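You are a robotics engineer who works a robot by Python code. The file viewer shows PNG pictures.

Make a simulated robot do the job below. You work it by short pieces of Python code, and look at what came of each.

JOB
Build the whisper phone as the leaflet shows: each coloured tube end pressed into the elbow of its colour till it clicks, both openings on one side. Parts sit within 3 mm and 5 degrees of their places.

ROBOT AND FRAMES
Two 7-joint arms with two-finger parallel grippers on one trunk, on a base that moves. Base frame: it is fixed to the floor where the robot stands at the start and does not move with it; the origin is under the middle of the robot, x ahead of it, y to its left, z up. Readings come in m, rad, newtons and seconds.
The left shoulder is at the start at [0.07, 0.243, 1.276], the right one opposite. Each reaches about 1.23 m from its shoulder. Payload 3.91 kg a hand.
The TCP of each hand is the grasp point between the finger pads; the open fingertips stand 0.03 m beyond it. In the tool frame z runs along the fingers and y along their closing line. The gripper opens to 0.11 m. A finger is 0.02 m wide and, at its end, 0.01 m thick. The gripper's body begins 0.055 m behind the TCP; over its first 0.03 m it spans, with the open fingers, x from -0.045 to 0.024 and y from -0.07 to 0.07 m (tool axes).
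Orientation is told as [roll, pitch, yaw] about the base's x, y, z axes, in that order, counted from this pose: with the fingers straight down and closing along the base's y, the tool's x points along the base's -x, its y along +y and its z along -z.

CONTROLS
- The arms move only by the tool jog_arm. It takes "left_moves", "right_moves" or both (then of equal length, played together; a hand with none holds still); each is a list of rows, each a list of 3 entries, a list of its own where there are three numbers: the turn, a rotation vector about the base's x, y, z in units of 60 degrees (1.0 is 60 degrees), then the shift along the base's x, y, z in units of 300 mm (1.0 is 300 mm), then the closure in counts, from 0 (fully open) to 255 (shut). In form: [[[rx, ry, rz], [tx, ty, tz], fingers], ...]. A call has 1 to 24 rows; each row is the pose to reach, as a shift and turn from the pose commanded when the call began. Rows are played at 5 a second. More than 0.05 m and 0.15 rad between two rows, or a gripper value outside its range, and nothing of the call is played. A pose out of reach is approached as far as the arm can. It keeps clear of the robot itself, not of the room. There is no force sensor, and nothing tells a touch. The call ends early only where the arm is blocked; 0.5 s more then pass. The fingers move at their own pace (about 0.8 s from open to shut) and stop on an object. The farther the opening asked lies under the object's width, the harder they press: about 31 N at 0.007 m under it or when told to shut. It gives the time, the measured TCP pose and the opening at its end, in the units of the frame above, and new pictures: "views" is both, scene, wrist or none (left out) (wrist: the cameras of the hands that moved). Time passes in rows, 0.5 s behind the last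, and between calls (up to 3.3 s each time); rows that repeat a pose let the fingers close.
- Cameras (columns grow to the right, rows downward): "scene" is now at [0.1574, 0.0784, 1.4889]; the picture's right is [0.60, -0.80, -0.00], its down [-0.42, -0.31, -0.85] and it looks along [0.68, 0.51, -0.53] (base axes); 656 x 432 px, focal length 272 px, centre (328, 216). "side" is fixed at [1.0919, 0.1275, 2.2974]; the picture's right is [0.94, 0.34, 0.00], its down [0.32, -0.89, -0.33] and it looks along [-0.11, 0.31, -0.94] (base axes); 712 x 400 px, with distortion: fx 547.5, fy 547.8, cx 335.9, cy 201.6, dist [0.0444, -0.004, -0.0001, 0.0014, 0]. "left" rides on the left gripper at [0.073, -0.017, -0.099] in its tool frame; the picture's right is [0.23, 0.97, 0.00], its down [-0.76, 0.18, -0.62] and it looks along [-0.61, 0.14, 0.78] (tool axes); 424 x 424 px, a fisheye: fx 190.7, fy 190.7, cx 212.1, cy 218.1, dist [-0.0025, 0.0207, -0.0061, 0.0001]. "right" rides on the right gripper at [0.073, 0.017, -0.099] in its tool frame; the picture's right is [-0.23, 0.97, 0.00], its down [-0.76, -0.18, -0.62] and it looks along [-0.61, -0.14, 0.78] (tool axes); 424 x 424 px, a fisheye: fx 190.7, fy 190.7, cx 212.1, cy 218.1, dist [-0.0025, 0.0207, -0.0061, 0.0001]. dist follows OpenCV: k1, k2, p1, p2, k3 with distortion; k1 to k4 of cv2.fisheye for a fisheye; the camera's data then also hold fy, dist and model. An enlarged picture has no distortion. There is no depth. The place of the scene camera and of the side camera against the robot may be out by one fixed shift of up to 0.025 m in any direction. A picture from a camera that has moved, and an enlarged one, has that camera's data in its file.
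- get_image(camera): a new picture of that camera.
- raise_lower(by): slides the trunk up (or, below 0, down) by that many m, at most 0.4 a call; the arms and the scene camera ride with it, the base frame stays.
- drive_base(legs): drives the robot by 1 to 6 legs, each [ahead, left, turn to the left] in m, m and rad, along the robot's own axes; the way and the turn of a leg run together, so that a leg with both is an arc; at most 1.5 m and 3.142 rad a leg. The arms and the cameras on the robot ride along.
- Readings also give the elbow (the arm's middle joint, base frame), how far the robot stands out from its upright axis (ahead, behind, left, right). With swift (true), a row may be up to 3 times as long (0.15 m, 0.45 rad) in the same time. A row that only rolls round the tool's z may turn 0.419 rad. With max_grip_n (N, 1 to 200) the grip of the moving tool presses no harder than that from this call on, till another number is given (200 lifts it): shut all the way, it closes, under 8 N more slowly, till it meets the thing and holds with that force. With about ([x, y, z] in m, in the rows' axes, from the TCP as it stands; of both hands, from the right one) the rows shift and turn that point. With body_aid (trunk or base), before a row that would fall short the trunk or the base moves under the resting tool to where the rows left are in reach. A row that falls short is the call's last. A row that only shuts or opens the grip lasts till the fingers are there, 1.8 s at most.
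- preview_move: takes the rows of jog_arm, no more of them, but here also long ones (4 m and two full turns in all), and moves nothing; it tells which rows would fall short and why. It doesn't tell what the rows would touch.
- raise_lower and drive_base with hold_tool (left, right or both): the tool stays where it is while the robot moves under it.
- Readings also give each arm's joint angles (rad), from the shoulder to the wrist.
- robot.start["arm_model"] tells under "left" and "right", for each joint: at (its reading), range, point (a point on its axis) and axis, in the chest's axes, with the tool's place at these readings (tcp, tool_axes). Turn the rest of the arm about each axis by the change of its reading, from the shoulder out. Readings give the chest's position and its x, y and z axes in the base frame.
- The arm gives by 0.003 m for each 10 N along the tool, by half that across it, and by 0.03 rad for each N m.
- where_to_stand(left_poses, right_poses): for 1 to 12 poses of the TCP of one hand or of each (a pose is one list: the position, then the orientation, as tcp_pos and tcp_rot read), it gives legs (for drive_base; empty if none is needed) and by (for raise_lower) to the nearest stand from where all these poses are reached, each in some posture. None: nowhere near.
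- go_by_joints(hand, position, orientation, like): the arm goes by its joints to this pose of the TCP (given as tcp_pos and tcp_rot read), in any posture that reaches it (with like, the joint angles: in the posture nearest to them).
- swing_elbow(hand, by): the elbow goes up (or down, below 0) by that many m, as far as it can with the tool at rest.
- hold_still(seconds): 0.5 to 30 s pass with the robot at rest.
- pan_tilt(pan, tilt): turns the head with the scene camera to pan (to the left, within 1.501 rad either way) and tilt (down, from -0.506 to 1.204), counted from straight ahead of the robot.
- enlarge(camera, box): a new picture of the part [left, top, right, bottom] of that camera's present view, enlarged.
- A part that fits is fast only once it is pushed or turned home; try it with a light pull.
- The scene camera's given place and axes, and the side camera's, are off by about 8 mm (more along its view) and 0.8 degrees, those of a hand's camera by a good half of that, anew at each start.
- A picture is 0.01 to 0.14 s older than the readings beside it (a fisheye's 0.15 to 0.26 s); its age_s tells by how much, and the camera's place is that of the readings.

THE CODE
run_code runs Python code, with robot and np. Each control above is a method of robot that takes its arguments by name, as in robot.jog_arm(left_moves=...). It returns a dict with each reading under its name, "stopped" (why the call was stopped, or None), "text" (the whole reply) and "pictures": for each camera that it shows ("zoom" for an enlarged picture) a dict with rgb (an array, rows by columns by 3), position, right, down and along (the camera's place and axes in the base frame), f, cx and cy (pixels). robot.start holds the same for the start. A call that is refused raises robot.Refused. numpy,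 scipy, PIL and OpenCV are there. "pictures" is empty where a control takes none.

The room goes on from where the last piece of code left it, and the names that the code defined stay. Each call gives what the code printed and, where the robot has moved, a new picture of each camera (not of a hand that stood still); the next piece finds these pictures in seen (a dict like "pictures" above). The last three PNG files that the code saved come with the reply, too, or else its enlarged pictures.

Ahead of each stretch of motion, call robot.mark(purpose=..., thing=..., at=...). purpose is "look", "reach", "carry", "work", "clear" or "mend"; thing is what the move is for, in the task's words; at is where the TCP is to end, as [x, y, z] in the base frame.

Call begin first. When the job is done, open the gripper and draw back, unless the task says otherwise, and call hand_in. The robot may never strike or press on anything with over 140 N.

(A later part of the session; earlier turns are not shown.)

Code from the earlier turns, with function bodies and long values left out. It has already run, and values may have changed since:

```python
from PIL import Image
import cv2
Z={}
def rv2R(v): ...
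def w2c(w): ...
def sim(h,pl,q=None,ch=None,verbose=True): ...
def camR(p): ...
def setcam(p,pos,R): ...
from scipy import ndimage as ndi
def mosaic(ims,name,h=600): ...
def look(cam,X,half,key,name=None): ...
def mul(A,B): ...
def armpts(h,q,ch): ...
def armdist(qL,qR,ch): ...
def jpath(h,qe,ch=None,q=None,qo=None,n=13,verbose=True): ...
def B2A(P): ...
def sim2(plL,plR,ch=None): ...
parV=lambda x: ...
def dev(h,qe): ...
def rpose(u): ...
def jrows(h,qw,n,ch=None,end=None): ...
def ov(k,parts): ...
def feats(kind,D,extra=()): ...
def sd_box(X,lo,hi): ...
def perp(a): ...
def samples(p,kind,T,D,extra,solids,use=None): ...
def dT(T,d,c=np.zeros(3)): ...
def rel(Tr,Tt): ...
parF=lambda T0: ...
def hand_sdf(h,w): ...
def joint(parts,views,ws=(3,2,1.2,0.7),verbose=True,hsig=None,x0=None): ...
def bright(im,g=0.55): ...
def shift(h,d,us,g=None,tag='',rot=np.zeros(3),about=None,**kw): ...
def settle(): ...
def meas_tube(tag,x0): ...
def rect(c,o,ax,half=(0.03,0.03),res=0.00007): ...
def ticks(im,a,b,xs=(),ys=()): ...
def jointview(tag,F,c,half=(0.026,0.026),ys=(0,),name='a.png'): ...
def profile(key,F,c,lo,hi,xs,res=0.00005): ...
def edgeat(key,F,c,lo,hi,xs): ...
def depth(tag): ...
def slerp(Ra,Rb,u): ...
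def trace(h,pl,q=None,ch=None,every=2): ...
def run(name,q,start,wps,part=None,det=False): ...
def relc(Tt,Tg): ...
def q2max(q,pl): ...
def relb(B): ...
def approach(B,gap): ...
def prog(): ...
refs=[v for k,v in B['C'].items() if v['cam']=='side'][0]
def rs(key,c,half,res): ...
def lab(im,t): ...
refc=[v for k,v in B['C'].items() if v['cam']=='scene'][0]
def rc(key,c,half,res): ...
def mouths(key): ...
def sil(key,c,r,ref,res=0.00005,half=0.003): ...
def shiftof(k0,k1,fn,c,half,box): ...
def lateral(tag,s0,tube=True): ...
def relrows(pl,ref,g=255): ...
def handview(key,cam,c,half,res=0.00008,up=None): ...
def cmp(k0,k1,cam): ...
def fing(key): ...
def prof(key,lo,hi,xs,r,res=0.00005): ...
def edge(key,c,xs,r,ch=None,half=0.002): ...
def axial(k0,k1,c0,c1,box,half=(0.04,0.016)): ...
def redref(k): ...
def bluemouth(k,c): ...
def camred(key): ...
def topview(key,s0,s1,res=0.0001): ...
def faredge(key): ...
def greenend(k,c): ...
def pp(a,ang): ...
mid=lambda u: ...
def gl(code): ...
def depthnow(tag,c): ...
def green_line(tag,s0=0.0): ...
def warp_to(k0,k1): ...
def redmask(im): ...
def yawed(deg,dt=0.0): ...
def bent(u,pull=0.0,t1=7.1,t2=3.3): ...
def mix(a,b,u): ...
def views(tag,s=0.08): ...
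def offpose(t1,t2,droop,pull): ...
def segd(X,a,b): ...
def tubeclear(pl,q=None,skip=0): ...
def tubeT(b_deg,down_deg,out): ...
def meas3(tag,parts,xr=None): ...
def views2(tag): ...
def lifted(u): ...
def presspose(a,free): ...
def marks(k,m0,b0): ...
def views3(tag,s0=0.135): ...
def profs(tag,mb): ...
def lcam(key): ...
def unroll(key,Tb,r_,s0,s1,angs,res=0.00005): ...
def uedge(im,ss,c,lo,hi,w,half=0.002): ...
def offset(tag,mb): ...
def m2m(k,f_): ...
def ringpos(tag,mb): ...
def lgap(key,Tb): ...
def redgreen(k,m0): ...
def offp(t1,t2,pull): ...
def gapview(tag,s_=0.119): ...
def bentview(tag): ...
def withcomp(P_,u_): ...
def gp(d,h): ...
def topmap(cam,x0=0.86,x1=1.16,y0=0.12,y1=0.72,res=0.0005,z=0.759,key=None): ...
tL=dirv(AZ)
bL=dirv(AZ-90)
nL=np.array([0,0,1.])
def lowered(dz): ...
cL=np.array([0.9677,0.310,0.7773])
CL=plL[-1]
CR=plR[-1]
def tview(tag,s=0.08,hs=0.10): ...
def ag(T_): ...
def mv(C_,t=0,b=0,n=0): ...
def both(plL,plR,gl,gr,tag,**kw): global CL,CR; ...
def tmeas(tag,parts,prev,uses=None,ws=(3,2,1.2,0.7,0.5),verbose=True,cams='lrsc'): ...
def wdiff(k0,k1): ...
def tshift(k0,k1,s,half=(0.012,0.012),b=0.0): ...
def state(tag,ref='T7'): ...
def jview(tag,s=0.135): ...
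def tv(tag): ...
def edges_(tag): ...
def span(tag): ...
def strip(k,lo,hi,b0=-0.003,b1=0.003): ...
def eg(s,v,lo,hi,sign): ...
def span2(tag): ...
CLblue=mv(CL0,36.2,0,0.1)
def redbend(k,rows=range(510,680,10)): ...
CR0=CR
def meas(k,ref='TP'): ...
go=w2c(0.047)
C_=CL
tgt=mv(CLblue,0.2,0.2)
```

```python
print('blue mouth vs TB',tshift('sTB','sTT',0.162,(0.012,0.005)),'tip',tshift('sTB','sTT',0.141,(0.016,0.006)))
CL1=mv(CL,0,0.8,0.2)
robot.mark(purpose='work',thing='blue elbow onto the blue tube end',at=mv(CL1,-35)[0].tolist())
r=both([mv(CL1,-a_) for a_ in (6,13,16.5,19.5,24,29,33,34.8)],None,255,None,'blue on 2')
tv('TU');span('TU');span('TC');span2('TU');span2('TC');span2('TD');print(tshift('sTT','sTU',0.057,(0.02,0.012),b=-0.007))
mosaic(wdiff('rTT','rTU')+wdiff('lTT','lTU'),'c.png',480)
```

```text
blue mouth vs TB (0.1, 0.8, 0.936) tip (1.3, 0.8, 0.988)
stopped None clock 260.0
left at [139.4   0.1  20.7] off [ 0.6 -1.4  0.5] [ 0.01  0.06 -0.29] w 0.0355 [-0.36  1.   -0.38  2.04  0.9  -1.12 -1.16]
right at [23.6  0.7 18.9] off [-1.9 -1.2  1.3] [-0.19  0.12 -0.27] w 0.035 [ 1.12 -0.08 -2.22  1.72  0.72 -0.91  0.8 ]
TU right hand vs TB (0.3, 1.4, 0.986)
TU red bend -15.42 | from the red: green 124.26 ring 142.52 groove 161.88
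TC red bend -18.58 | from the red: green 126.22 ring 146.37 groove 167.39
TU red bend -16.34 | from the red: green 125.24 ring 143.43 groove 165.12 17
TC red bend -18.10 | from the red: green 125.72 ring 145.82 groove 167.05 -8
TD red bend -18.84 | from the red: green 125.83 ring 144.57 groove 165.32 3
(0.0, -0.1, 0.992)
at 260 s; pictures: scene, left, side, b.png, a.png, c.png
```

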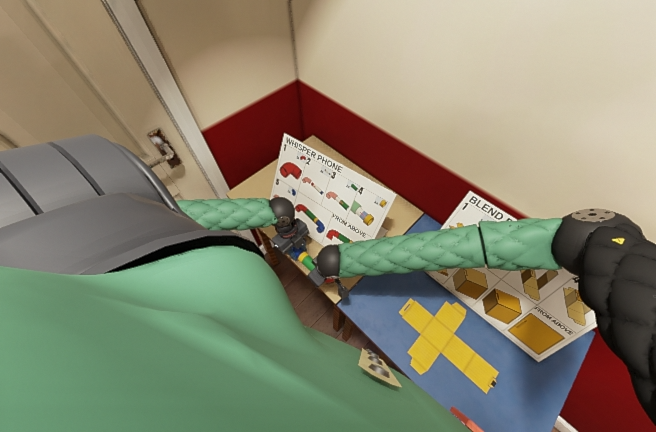

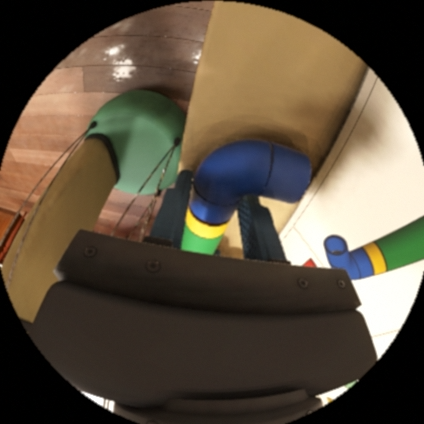

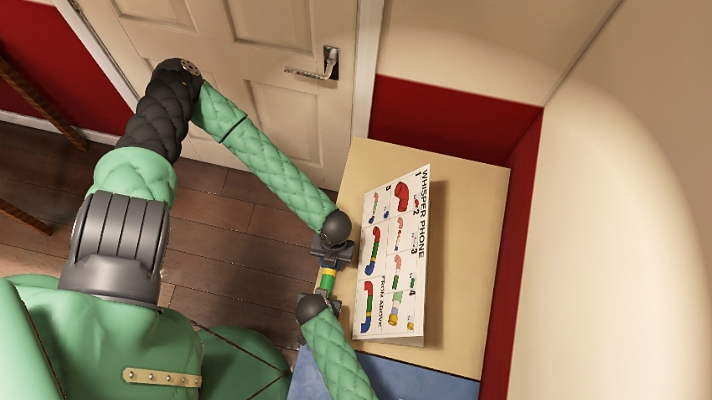

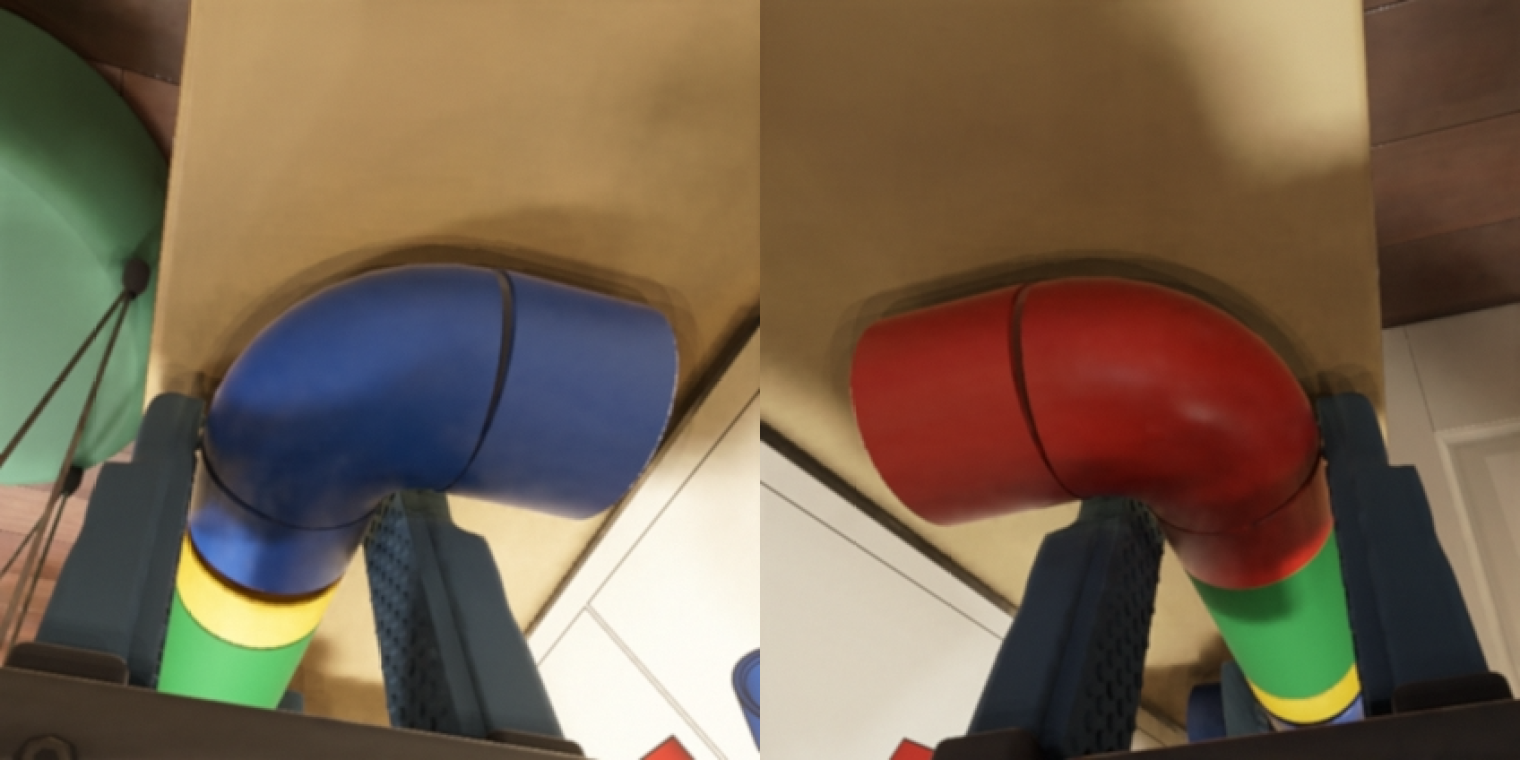

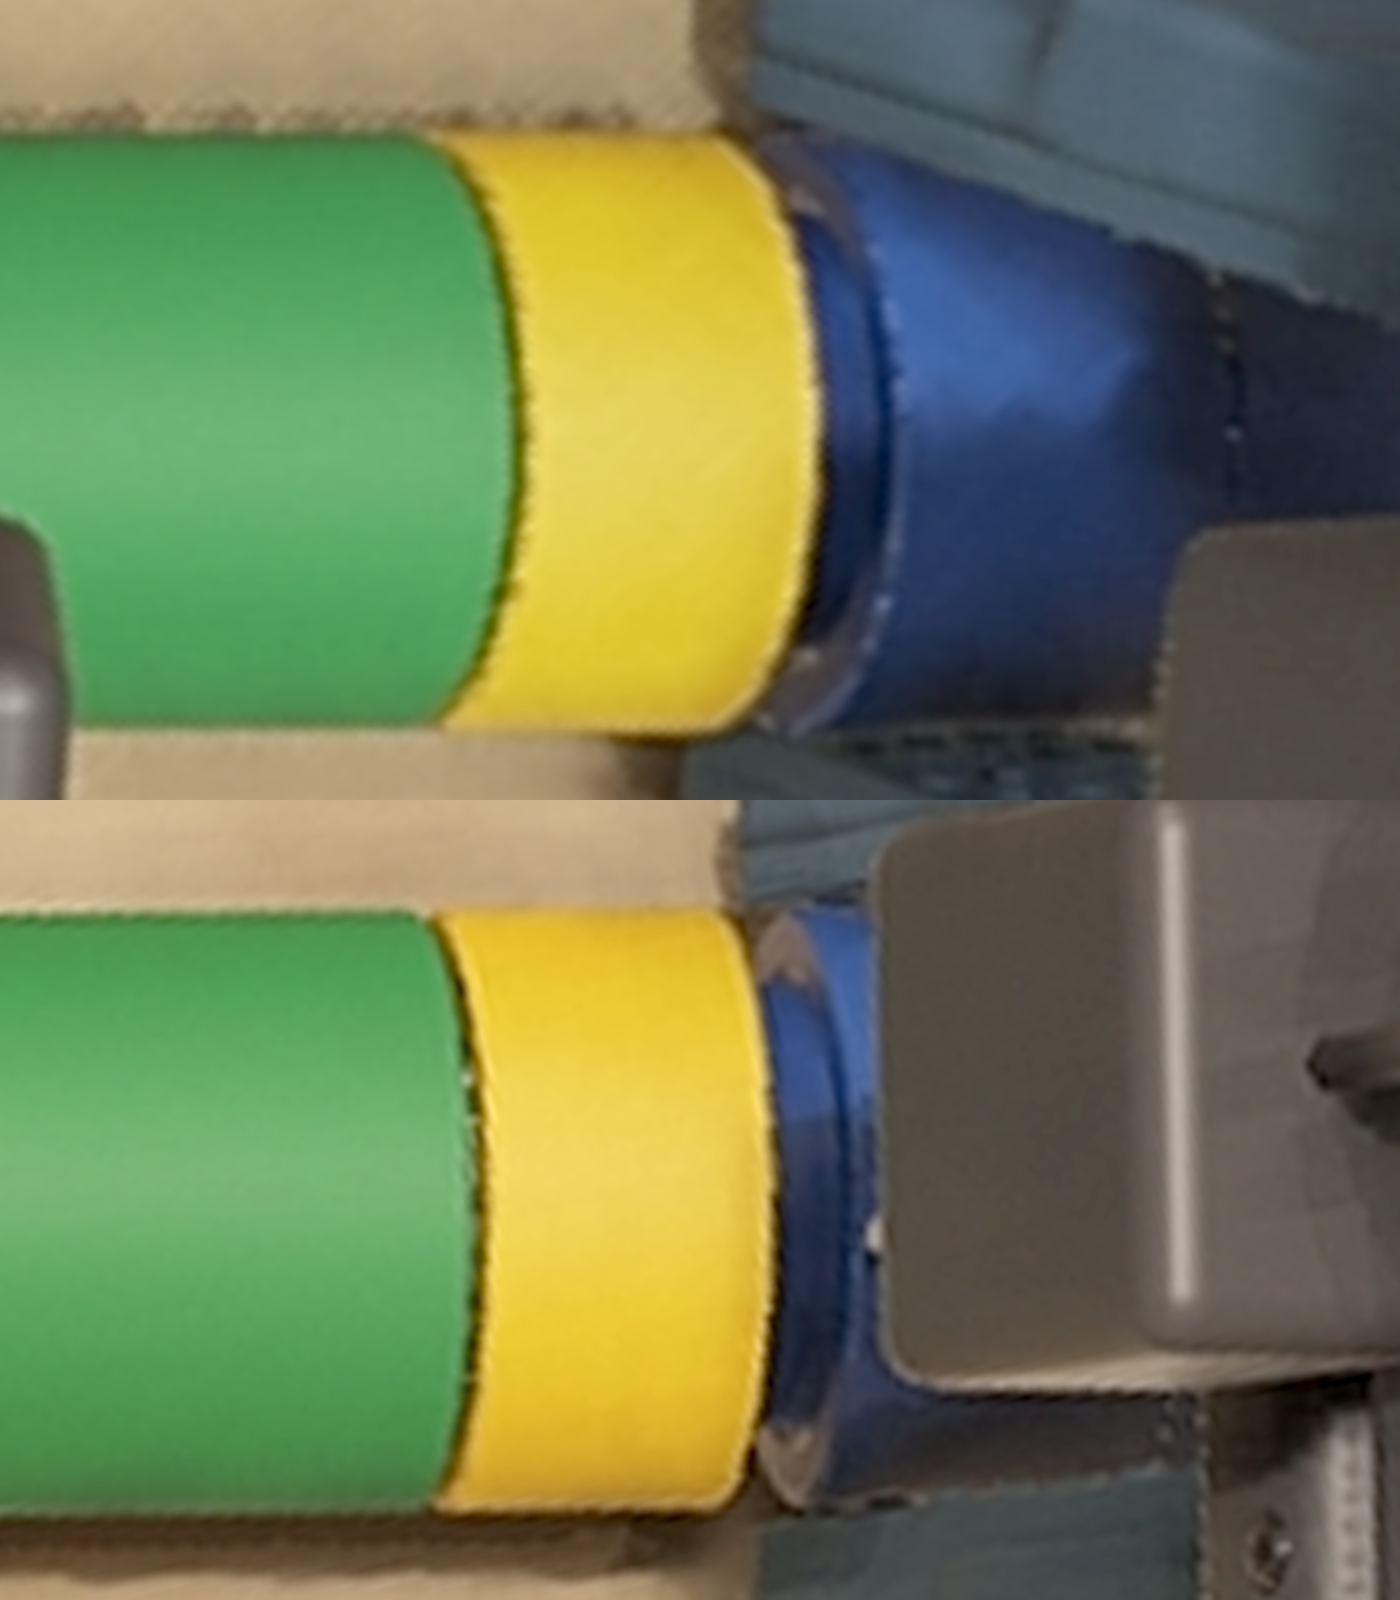

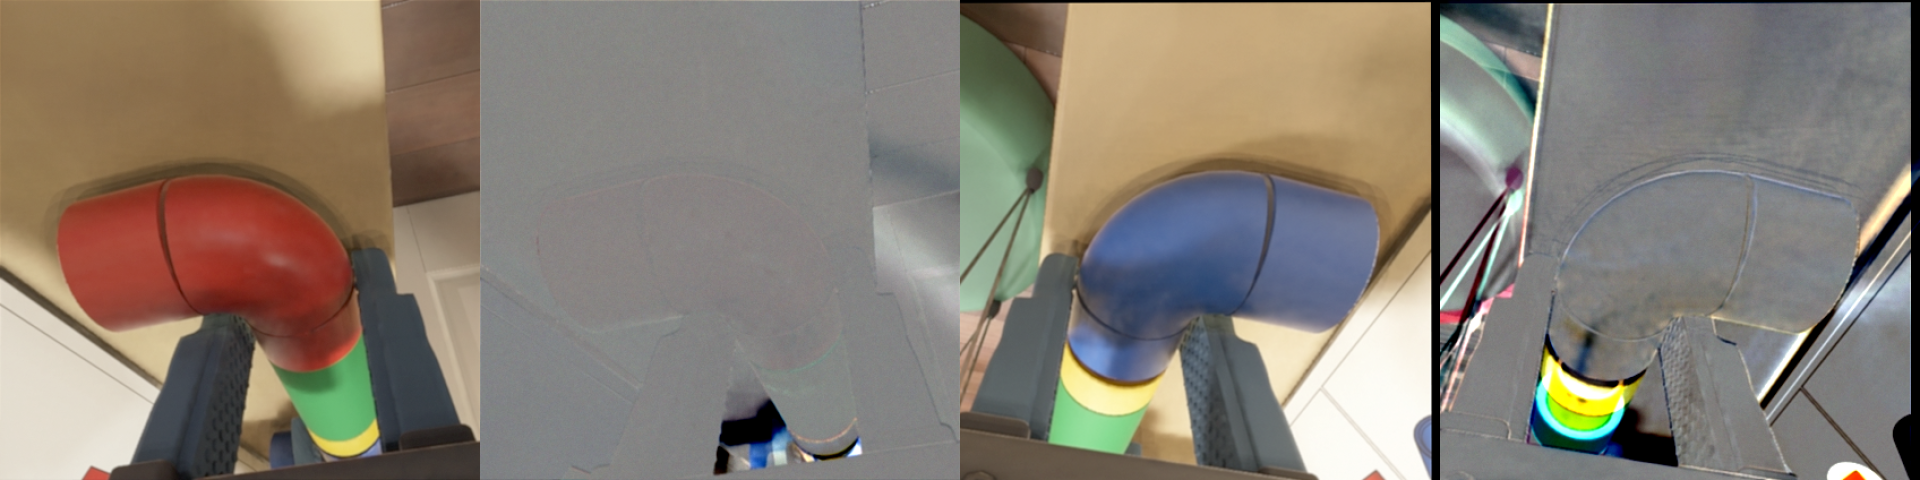

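```python
M_=np.c_[tL,bL,nL]
print('tool axes in t,b,n',(M_.T@CR[1]).round(3))
CRg=CR
def lean(C_,deg): return (C_[0],rv2R(bL*np.radians(deg))@C_[1]) if 'rv2R' in globals() else (C_[0],cv2.Rodrigues(bL*np.radians(deg))[0]@C_[1])
for sg in (7,-7): print(sg,(M_.T@lean(CR,sg)[1][:,2]).round(3))
sg=7 if (M_.T@lean(CR,7)[1][:,2])[0]<(M_.T@CR[1][:,2])[0] else -7
key=[(0,0,0,0,46),(0,0,12,0,46),(-1,0,29,.1,46),(-10,.3,41,.3,46),(-32,.8,44,.6,20),(-53,1.2,38,.85,0),(-61,1.5,21,1,0),(-61,1.5,6,1,0),(-60,1.5,0,1,0)]
plR=[lean(mv(CRg,t,b,n),sg*u) for t,b,n,u,w in key];gR=[w2c(w*1e-3) for *_,w in key]
sim('right',plR)
# clearance of the fingers from the red elbow (origin 26.2 mm behind the TCP, 19 mm under it)
O=CRg[0]+M_@np.array([-26.2,0,-19.0])*1e-3
ax=[(x,0,0) for x in np.arange(22,110,1.)]+[(22-22*np.sin(a),22-22*np.cos(a),0) for a in np.linspace(0,np.pi/2,40)]+[(0,y,0) for y in np.arange(22,56,1.)]
ax=O+np.array(ax)@M_.T*1e-3
def fclear(C_,w):
    P=(ax-C_[0])@C_[1]*1e3;d=9e9
    for s_ in (1,-1):
        for (z0,z1,th) in ((5,30,10),(-55,5,18)):
            lo=np.array([-10,w/2,z0]);hi=np.array([10,w/2+th,z1]);Q=P*[1,s_,1]
            d=min(d,np.linalg.norm(np.maximum(np.maximum(lo-Q,Q-hi),0),axis=1).min()-18)
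    return round(d,1)
for i in range(len(plR)-1):
    print(i,[min(fclear(mix(plR[i],plR[i+1],u),w) for w in {key[i][4],key[i+1][4],key[max(i-2,0)][4]}) for u in (0,.25,.5,.75,1)])
print('end',fclear(plR[-1],0))
pv=robot.preview_move(right_moves=[[x[0],x[1],int(g)] for x,g in zip(relrows(plR,CR),gR)]);print(pv['text'][:400])
```

```text
tool axes in t,b,n [[-0.96  -0.003  0.278]
 [ 0.007 -1.     0.011]
 [-0.278 -0.012 -0.96 ]]
7 [ 0.393  0.011 -0.919]
-7 [ 0.159  0.011 -0.987]
sim right 9 rows q [ 1.16 -0.05 -2.27  1.77  0.82 -0.96  0.77] err 0.0 elb [ 1.268 -0.068  1.241] sw 96.8 {'leaf': (0.111, 0.041), 'lwall': (0.584, 0.555), 'fwall': (0.107, 0.4), 'handle': (0.54, 0.528), 'table': (0.102, 0.004), 'leaf2': (0.159, 0.235)}
0 [np.float64(2.6), np.float64(3.4), np.float64(4.3), np.float64(4.7), np.float64(4.6)]
1 [np.float64(4.6), np.float64(4.9), np.float64(5.9), np.float64(7.5), np.float64(9.8)]
2 [np.float64(9.8), np.float64(11.0), np.float64(11.5), np.float64(12.5), np.float64(13.9)]
3 [np.float64(11.7), np.float64(11.7), np.float64(12.1), np.float64(13.2), np.float64(15.1)]
4 [np.float64(15.1), np.float64(14.7), np.float64(14.2), np.float64(13.7), np.float64(13.7)]
5 [np.float64(13.7), np.float64(10.7), np.float64(8.2), np.float64(6.4), np.float64(5.5)]
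6 [np.float64(5.5), np.float64(3.8), np.float64(2.6), np.float64(2.1), np.float64(2.2)]
7 [np.float64(3.5), np.float64(3.5), np.float64(3.5), np.float64(3.5), np.float64(3.5)]
end 3.5
every row is in reach
at 260 s; pictures: scene, side
```

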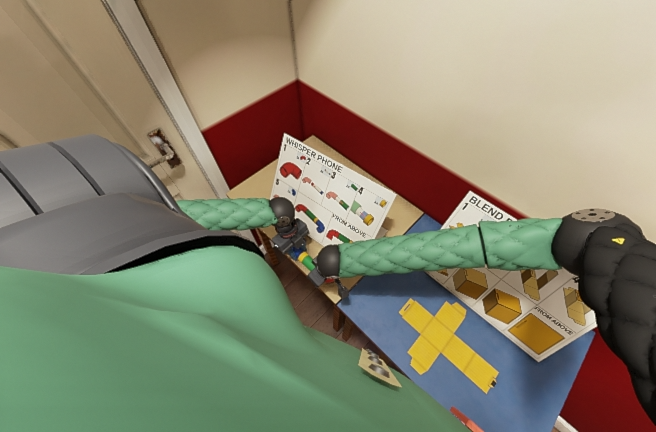

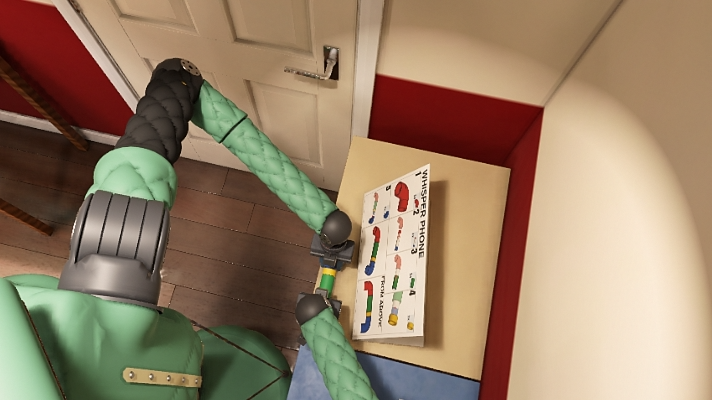

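```python
key=[(0,0,0,0,46),(0,0,12,0,46),(-1,0,29,.1,46),(-10,.3,41,.3,40),(-33,.8,44,.6,0),(-55,1.2,39,.85,0),(-64,1.5,23,1,0),(-63.5,1.5,8,1,0),(-60.5,1.5,1,1,0)]
plR=[lean(mv(CRg,t,b,n),sg*u) for t,b,n,u,w in key];gR=[w2c(w*1e-3) for *_,w in key]
robot.mark(purpose='reach',thing='back of the red elbow, as a stop for the press',at=plR[-1][0].tolist())
r=both(None,plR,None,gR,'right behind red')
def tw(tag):
    tview(tag,0.08,0.12)
    look('scene',cL+tL*0.12,0.04,'cj'+tag);look('scene',cL+tL*0.035,0.04,'ck'+tag);look('side',cL+tL*0.12,0.04,'sj'+tag);look('side',cL+tL*0.025,0.045,'sk'+tag)
    look('right',cL+tL*(-0.012)+bL*0.008,0.045,'rk'+tag)
    o=[]
    for a_,b_,ref in (('ck','cj',refc),('sk','sj',refs)):
        o.append(np.hstack([bright(np.rot90(rect(setcam(Z[k+tag],ref['position'],camR(ref)),cL+tL*s,tL,(0.024,0.04),res=0.0001)[0],-1).copy(),0.75) for k,s in ((a_,0.03),(b_,0.12))]))
    Image.fromarray(np.vstack(o)).save('c.png')
tw('TV')
```

```text
stopped None clock 262.5
left at [139.5   0.2  21.1] off [ 0.7 -1.3  0.9] [ 0.12  0.12 -0.31] w 0.0355 [-0.37  1.   -0.38  2.04  0.9  -1.12 -1.16]
right at [-36.1   3.8  20.2] off [-1.1  0.5  1.6] [-0.07  0.24 -0.1 ] w 0.0 [ 1.16 -0.04 -2.26  1.8   0.8  -0.97  0.79]
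at 262 s; pictures: scene, right, side, a.png, b.png, c.png
```

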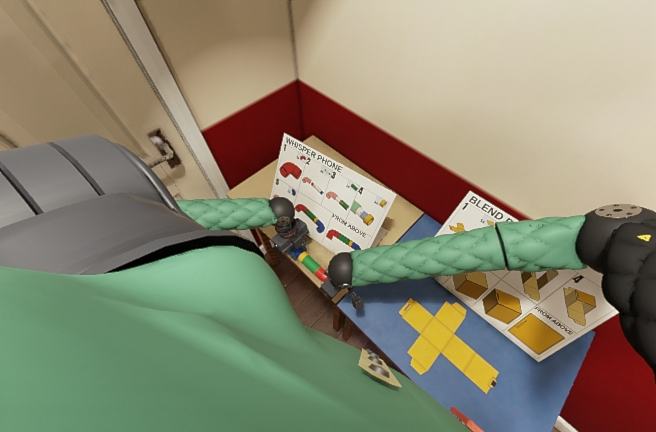

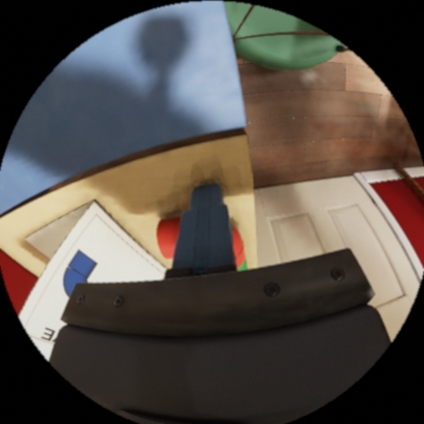

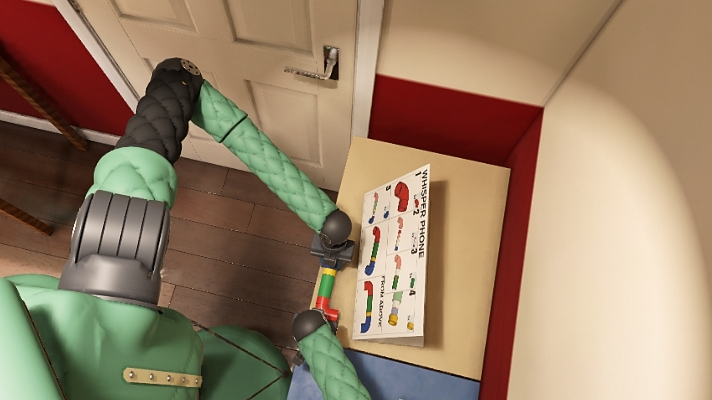

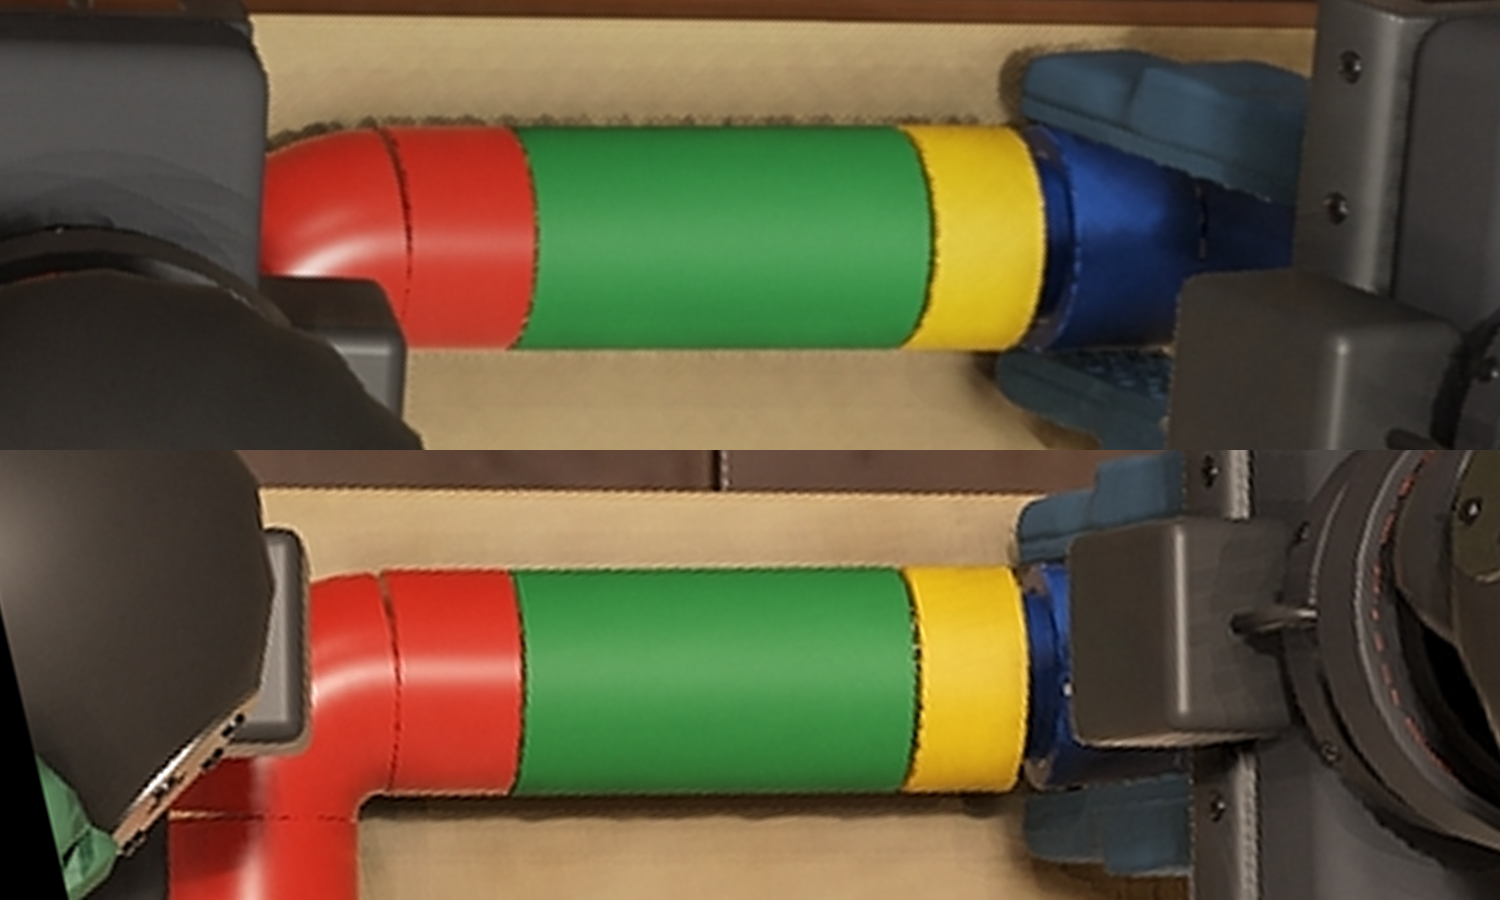

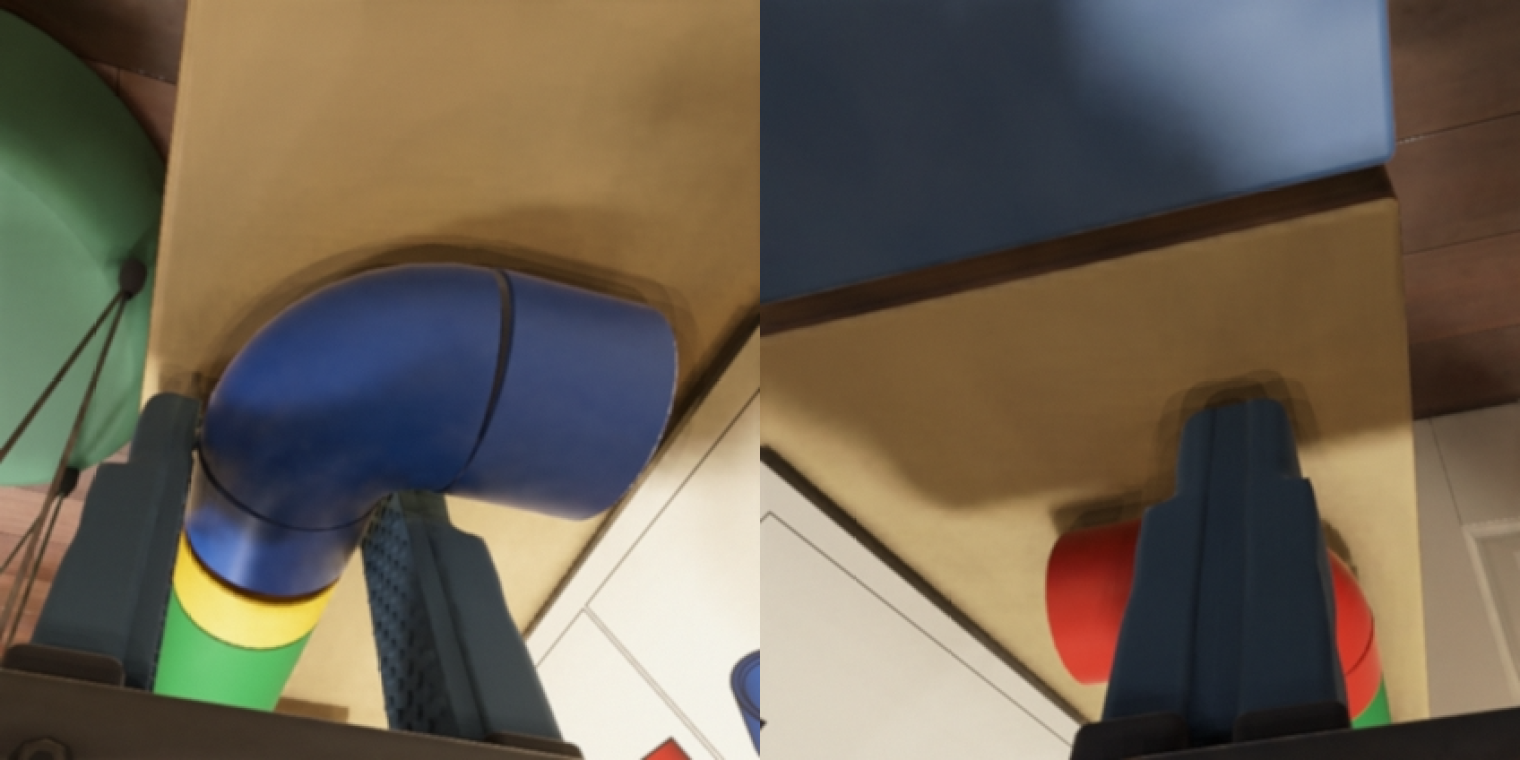

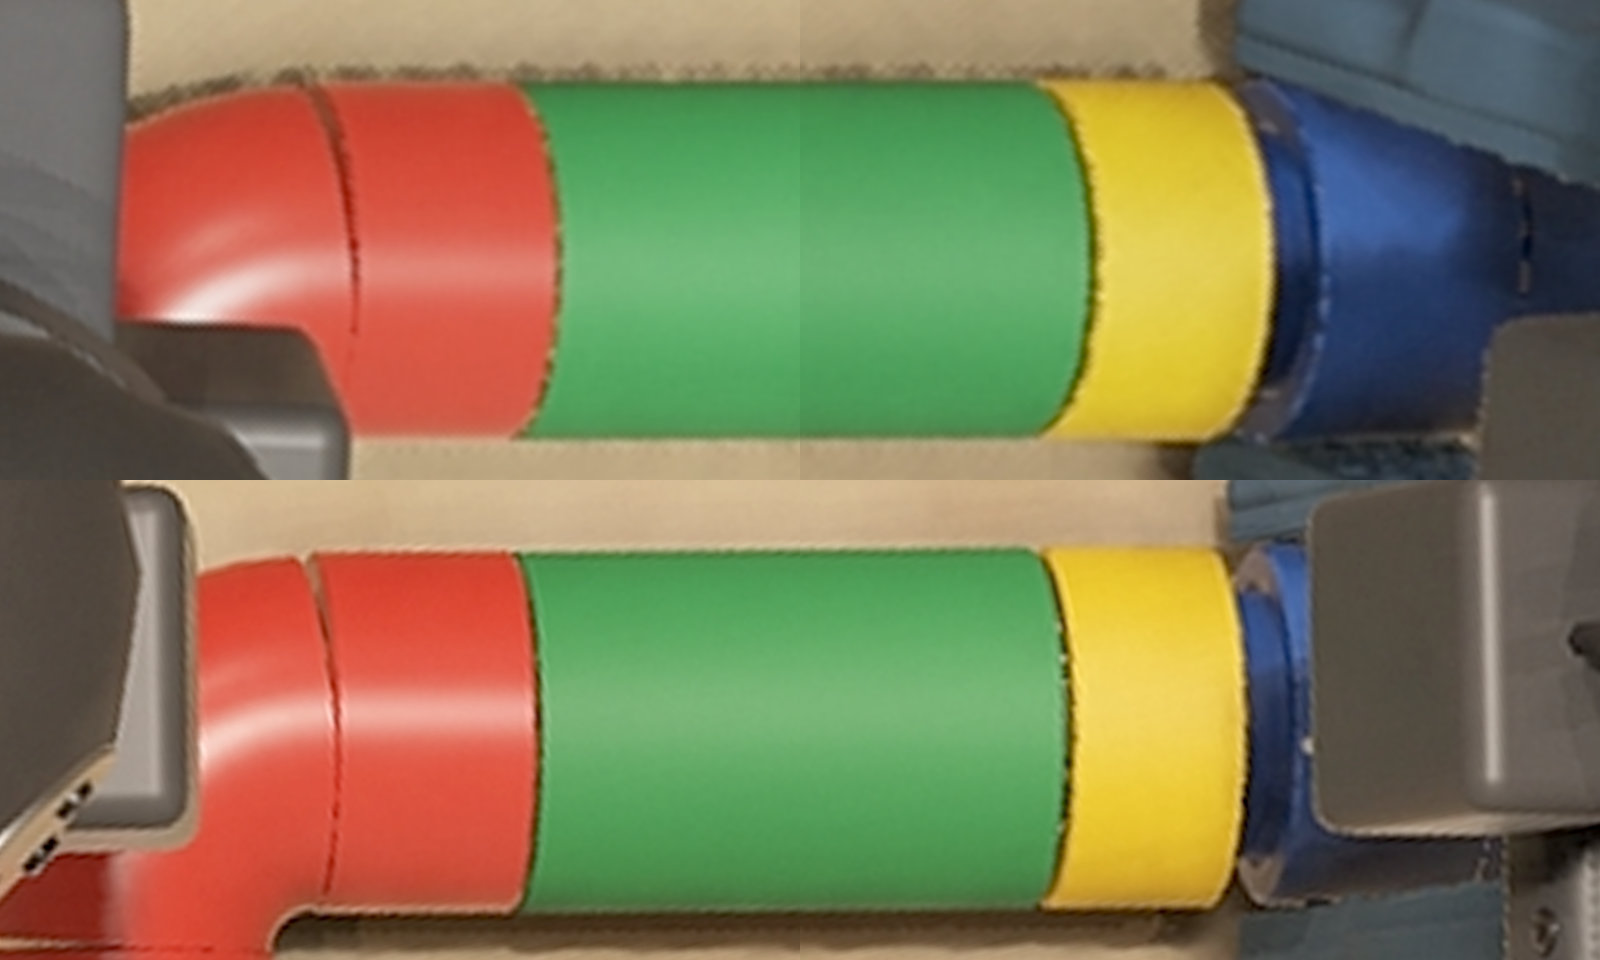

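```python
def dark(s,p,lo,hi):
    q=ndi.gaussian_filter1d(p,5);hp=ndi.gaussian_filter1d(q,30)-q;hp[(s<lo)|(s>hi)]=0;i=hp.argmax();w=np.maximum(hp-0.4*hp[i],0)*(np.abs(s-s[i])<0.8);return (s*w).sum()/w.sum()
def g2g(tag,ref='TV'):
    s,p,_=strip('ck'+tag,5,70,-0.004,0.003);rm=eg(s,p[:,0]-p[:,1],30,55,-1);rg=dark(s,p[:,0],rm-22,rm-18)
    s,p,im=strip('cj'+tag,85,158,-0.003,0.004);ge=eg(s,p[:,1]-p[:,0],95,116,-1);re=eg(s,p[:,0]-p[:,2],ge+15,ge+24,-1)
    bg=dark(s,p[:,2],re+19.5,re+27)
    print(tag,'red groove %.2f mouth %.2f green end %.2f ring end %.2f blue groove %.2f | G2G %.2f | gaps: red-green+%.2f green-ring %.2f ring-blue %.2f'%(rg,rm,ge,re,bg,bg-rg,ge-rg-83.4,re-ge-17.76,bg-re-20.9))
    print('   right hand',tshift('s'+ref,'s'+tag,0.002,(0.02,0.009),b=-0.009),'left hand',tshift('s'+ref,'s'+tag,0.142,(0.02,0.009),b=-0.007))
g2g('TV')
CL2=CL
robot.mark(purpose='work',thing='blue elbow onto the blue tube end, till it clicks',at=mv(CL2,-9)[0].tolist())
r=both([mv(CL2,-a_) for a_ in (2,4,5.3,6)],None,255,None,'blue advance 6')
tw('TW');g2g('TW')
```

```text
TV red groove 25.26 mouth 45.83 green end 109.07 ring end 127.27 blue groove 152.99 | G2G 127.73 | gaps: red-green+0.42 green-ring 0.44 ring-blue 4.82
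   right hand (0.0, 0.0, 1.0) left hand (0.0, 0.0, 1.0)
stopped None clock 263.7
left at [133.8   1.4  20.7] off [ 1.  -0.1  0.5] [ 0.12  0.12 -0.31] w 0.0355 [-0.36  0.99 -0.39  2.04  0.89 -1.13 -1.15]
right at [-36.1   3.6  20.2] off [-1.1  0.3  1.6] [-0.07  0.24 -0.1 ] w 0.0 [ 1.16 -0.04 -2.26  1.8   0.8  -0.97  0.79]
TW red groove 20.91 mouth 41.58 green end 104.44 ring end 124.10 blue groove 145.86 | G2G 124.95 | gaps: red-green+0.14 green-ring 1.90 ring-blue 0.85
   right hand (0.0, 0.0, 0.988) left hand (-7.0, 0.2, 0.989)
at 264 s; pictures: scene, left, side, a.png, b.png, c.png
```

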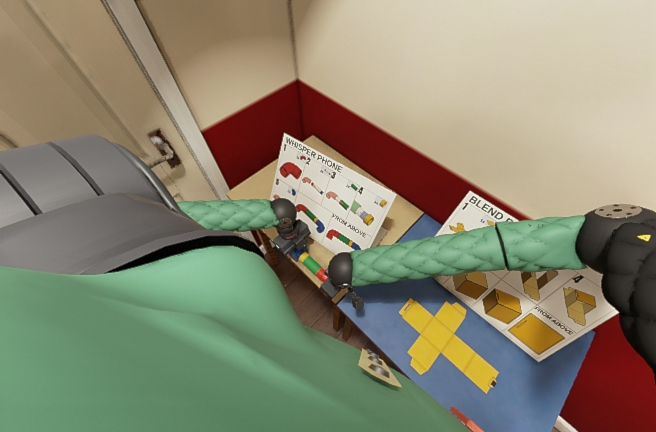

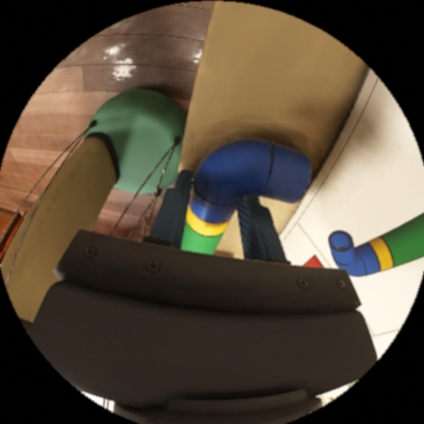

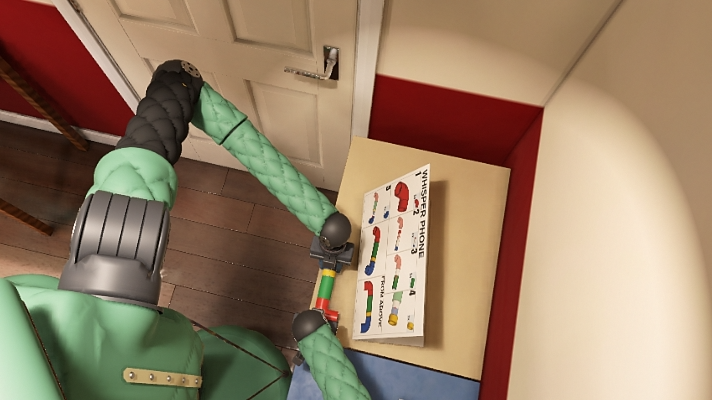

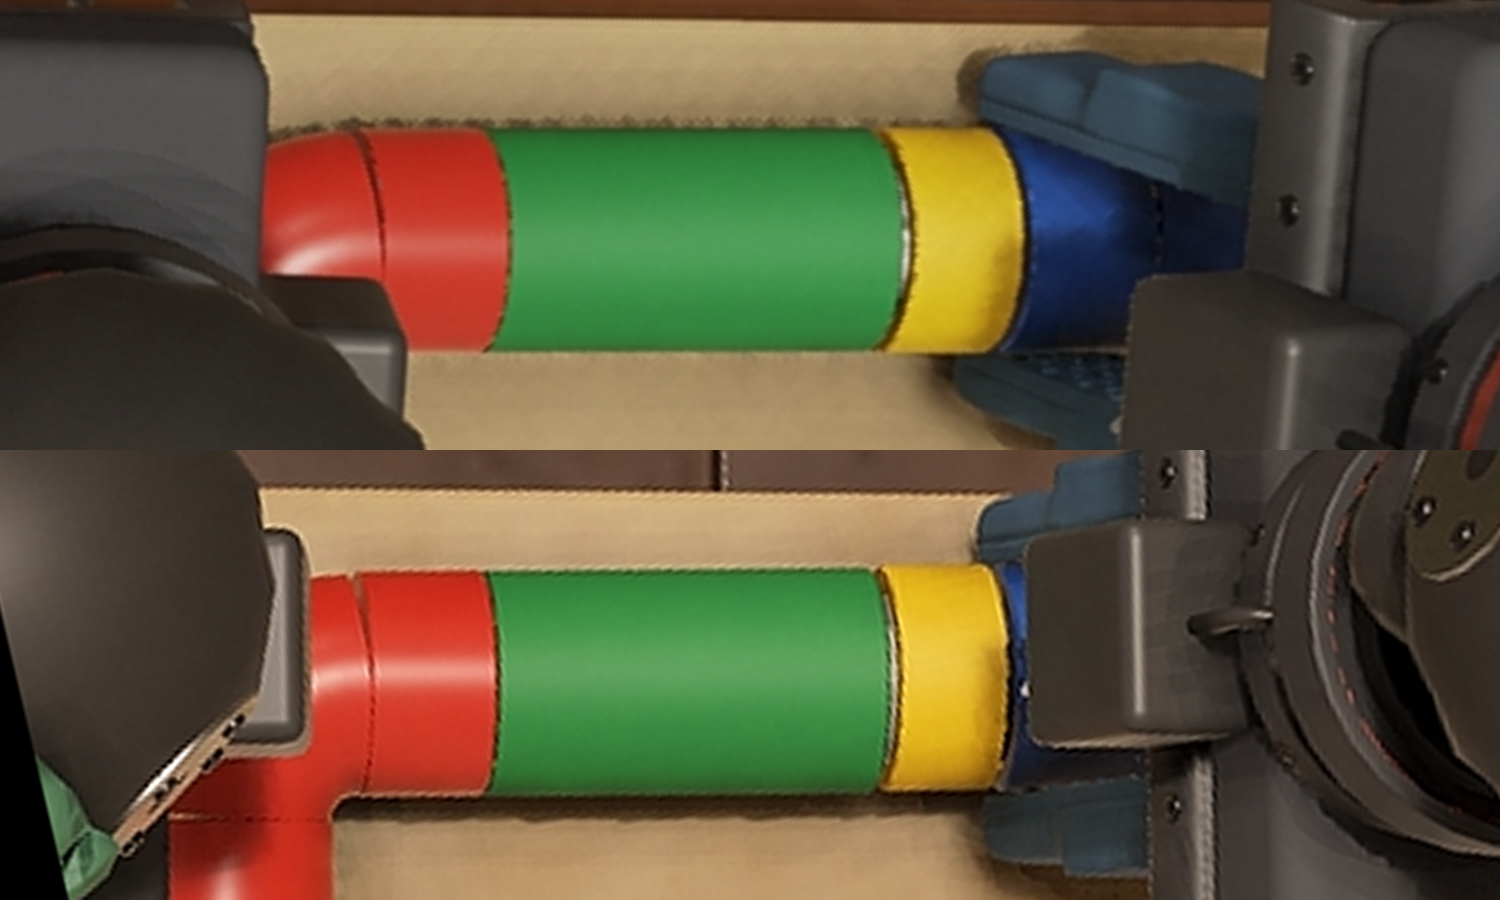

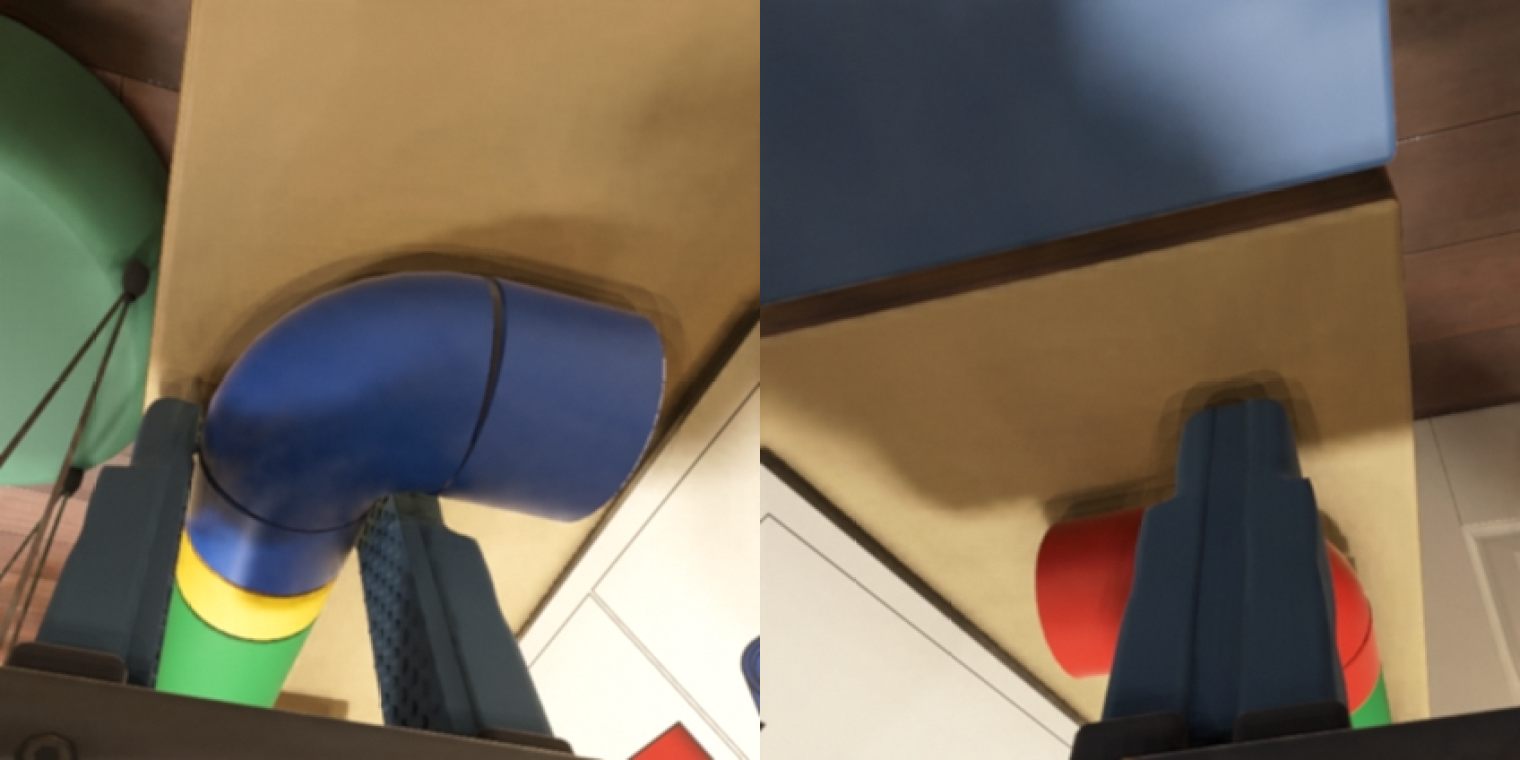

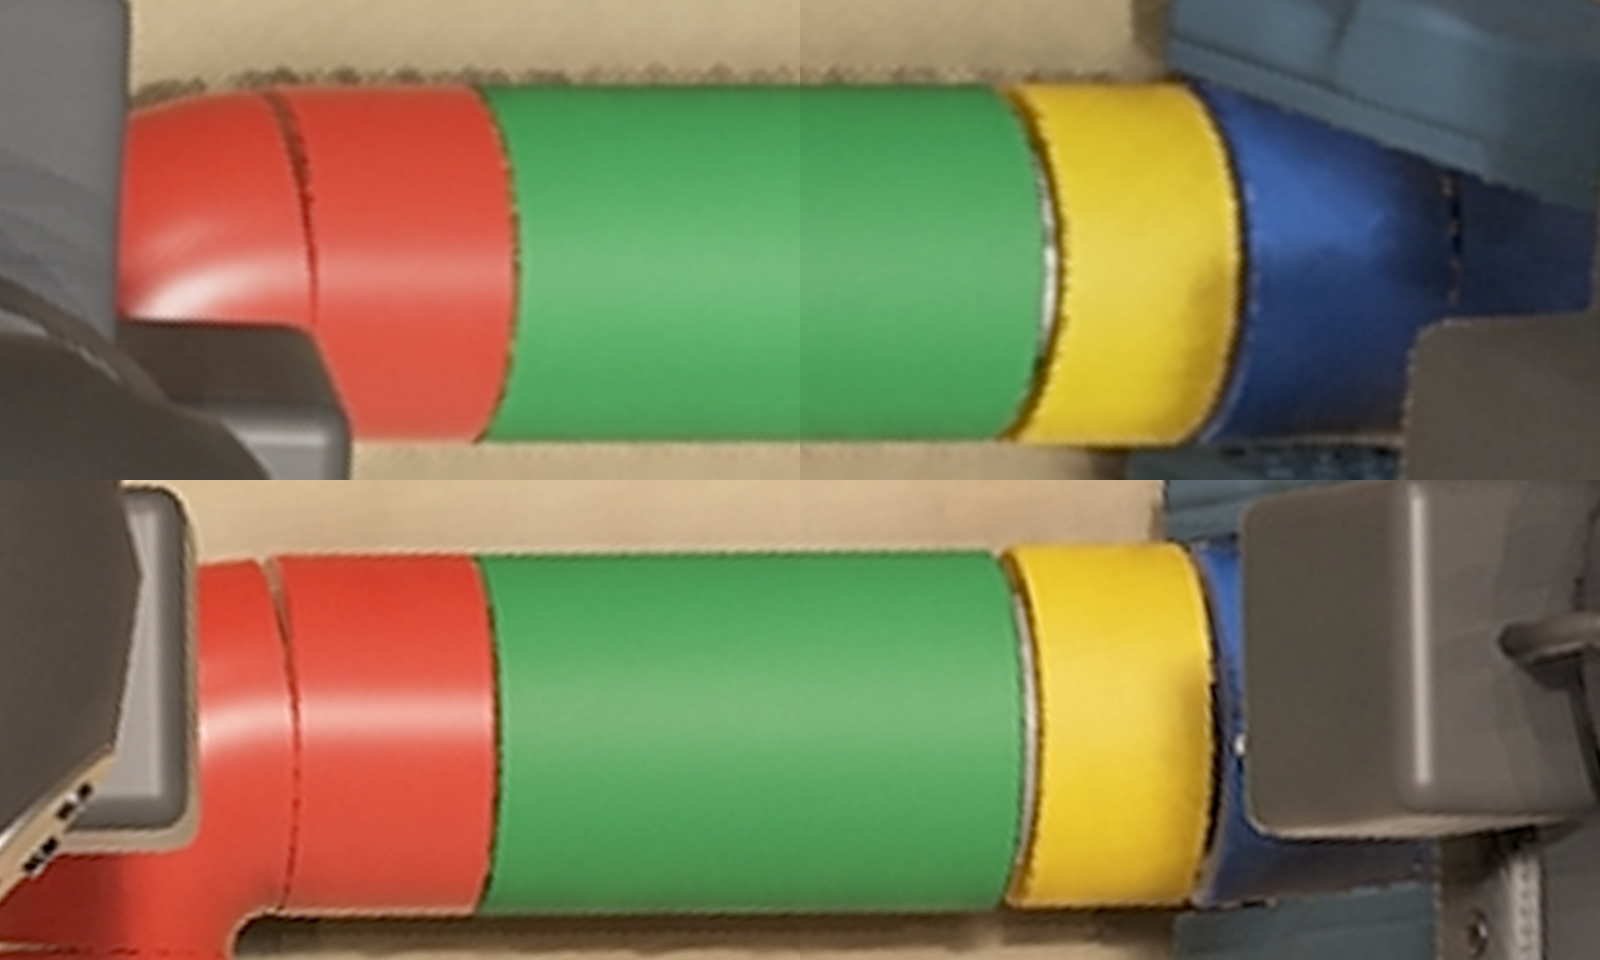

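```python
r=both([mv(CL2,-a_) for a_ in (6.6,7.1,7.6)],None,255,None,'blue advance 7.6')
tw('TX');g2g('TW');g2g('TX')
```

```text
stopped None clock 264.4
left at [132.9   1.   20.8] off [ 1.6 -0.5  0.6] [ 0.12  0.12 -0.31] w 0.0355 [-0.36  0.99 -0.39  2.04  0.89 -1.13 -1.14]
right at [-36.1   3.7  20.2] off [-1.1  0.4  1.6] [-0.07  0.24 -0.1 ] w 0.0 [ 1.16 -0.04 -2.26  1.8   0.8  -0.97  0.79]
TW red groove 20.91 mouth 41.58 green end 104.44 ring end 124.10 blue groove 145.86 | G2G 124.95 | gaps: red-green+0.14 green-ring 1.90 ring-blue 0.85
   right hand (0.0, 0.0, 0.988) left hand (-7.0, 0.2, 0.989)
TX red groove 19.23 mouth 39.94 green end 103.51 ring end 122.58 blue groove 144.37 | G2G 125.14 | gaps: red-green+0.88 green-ring 1.31 ring-blue 0.89
   right hand (0.0, 0.1, 0.984) left hand (-8.7, -0.1, 0.987)
at 264 s; pictures: scene, side, a.png, b.png, c.png
```

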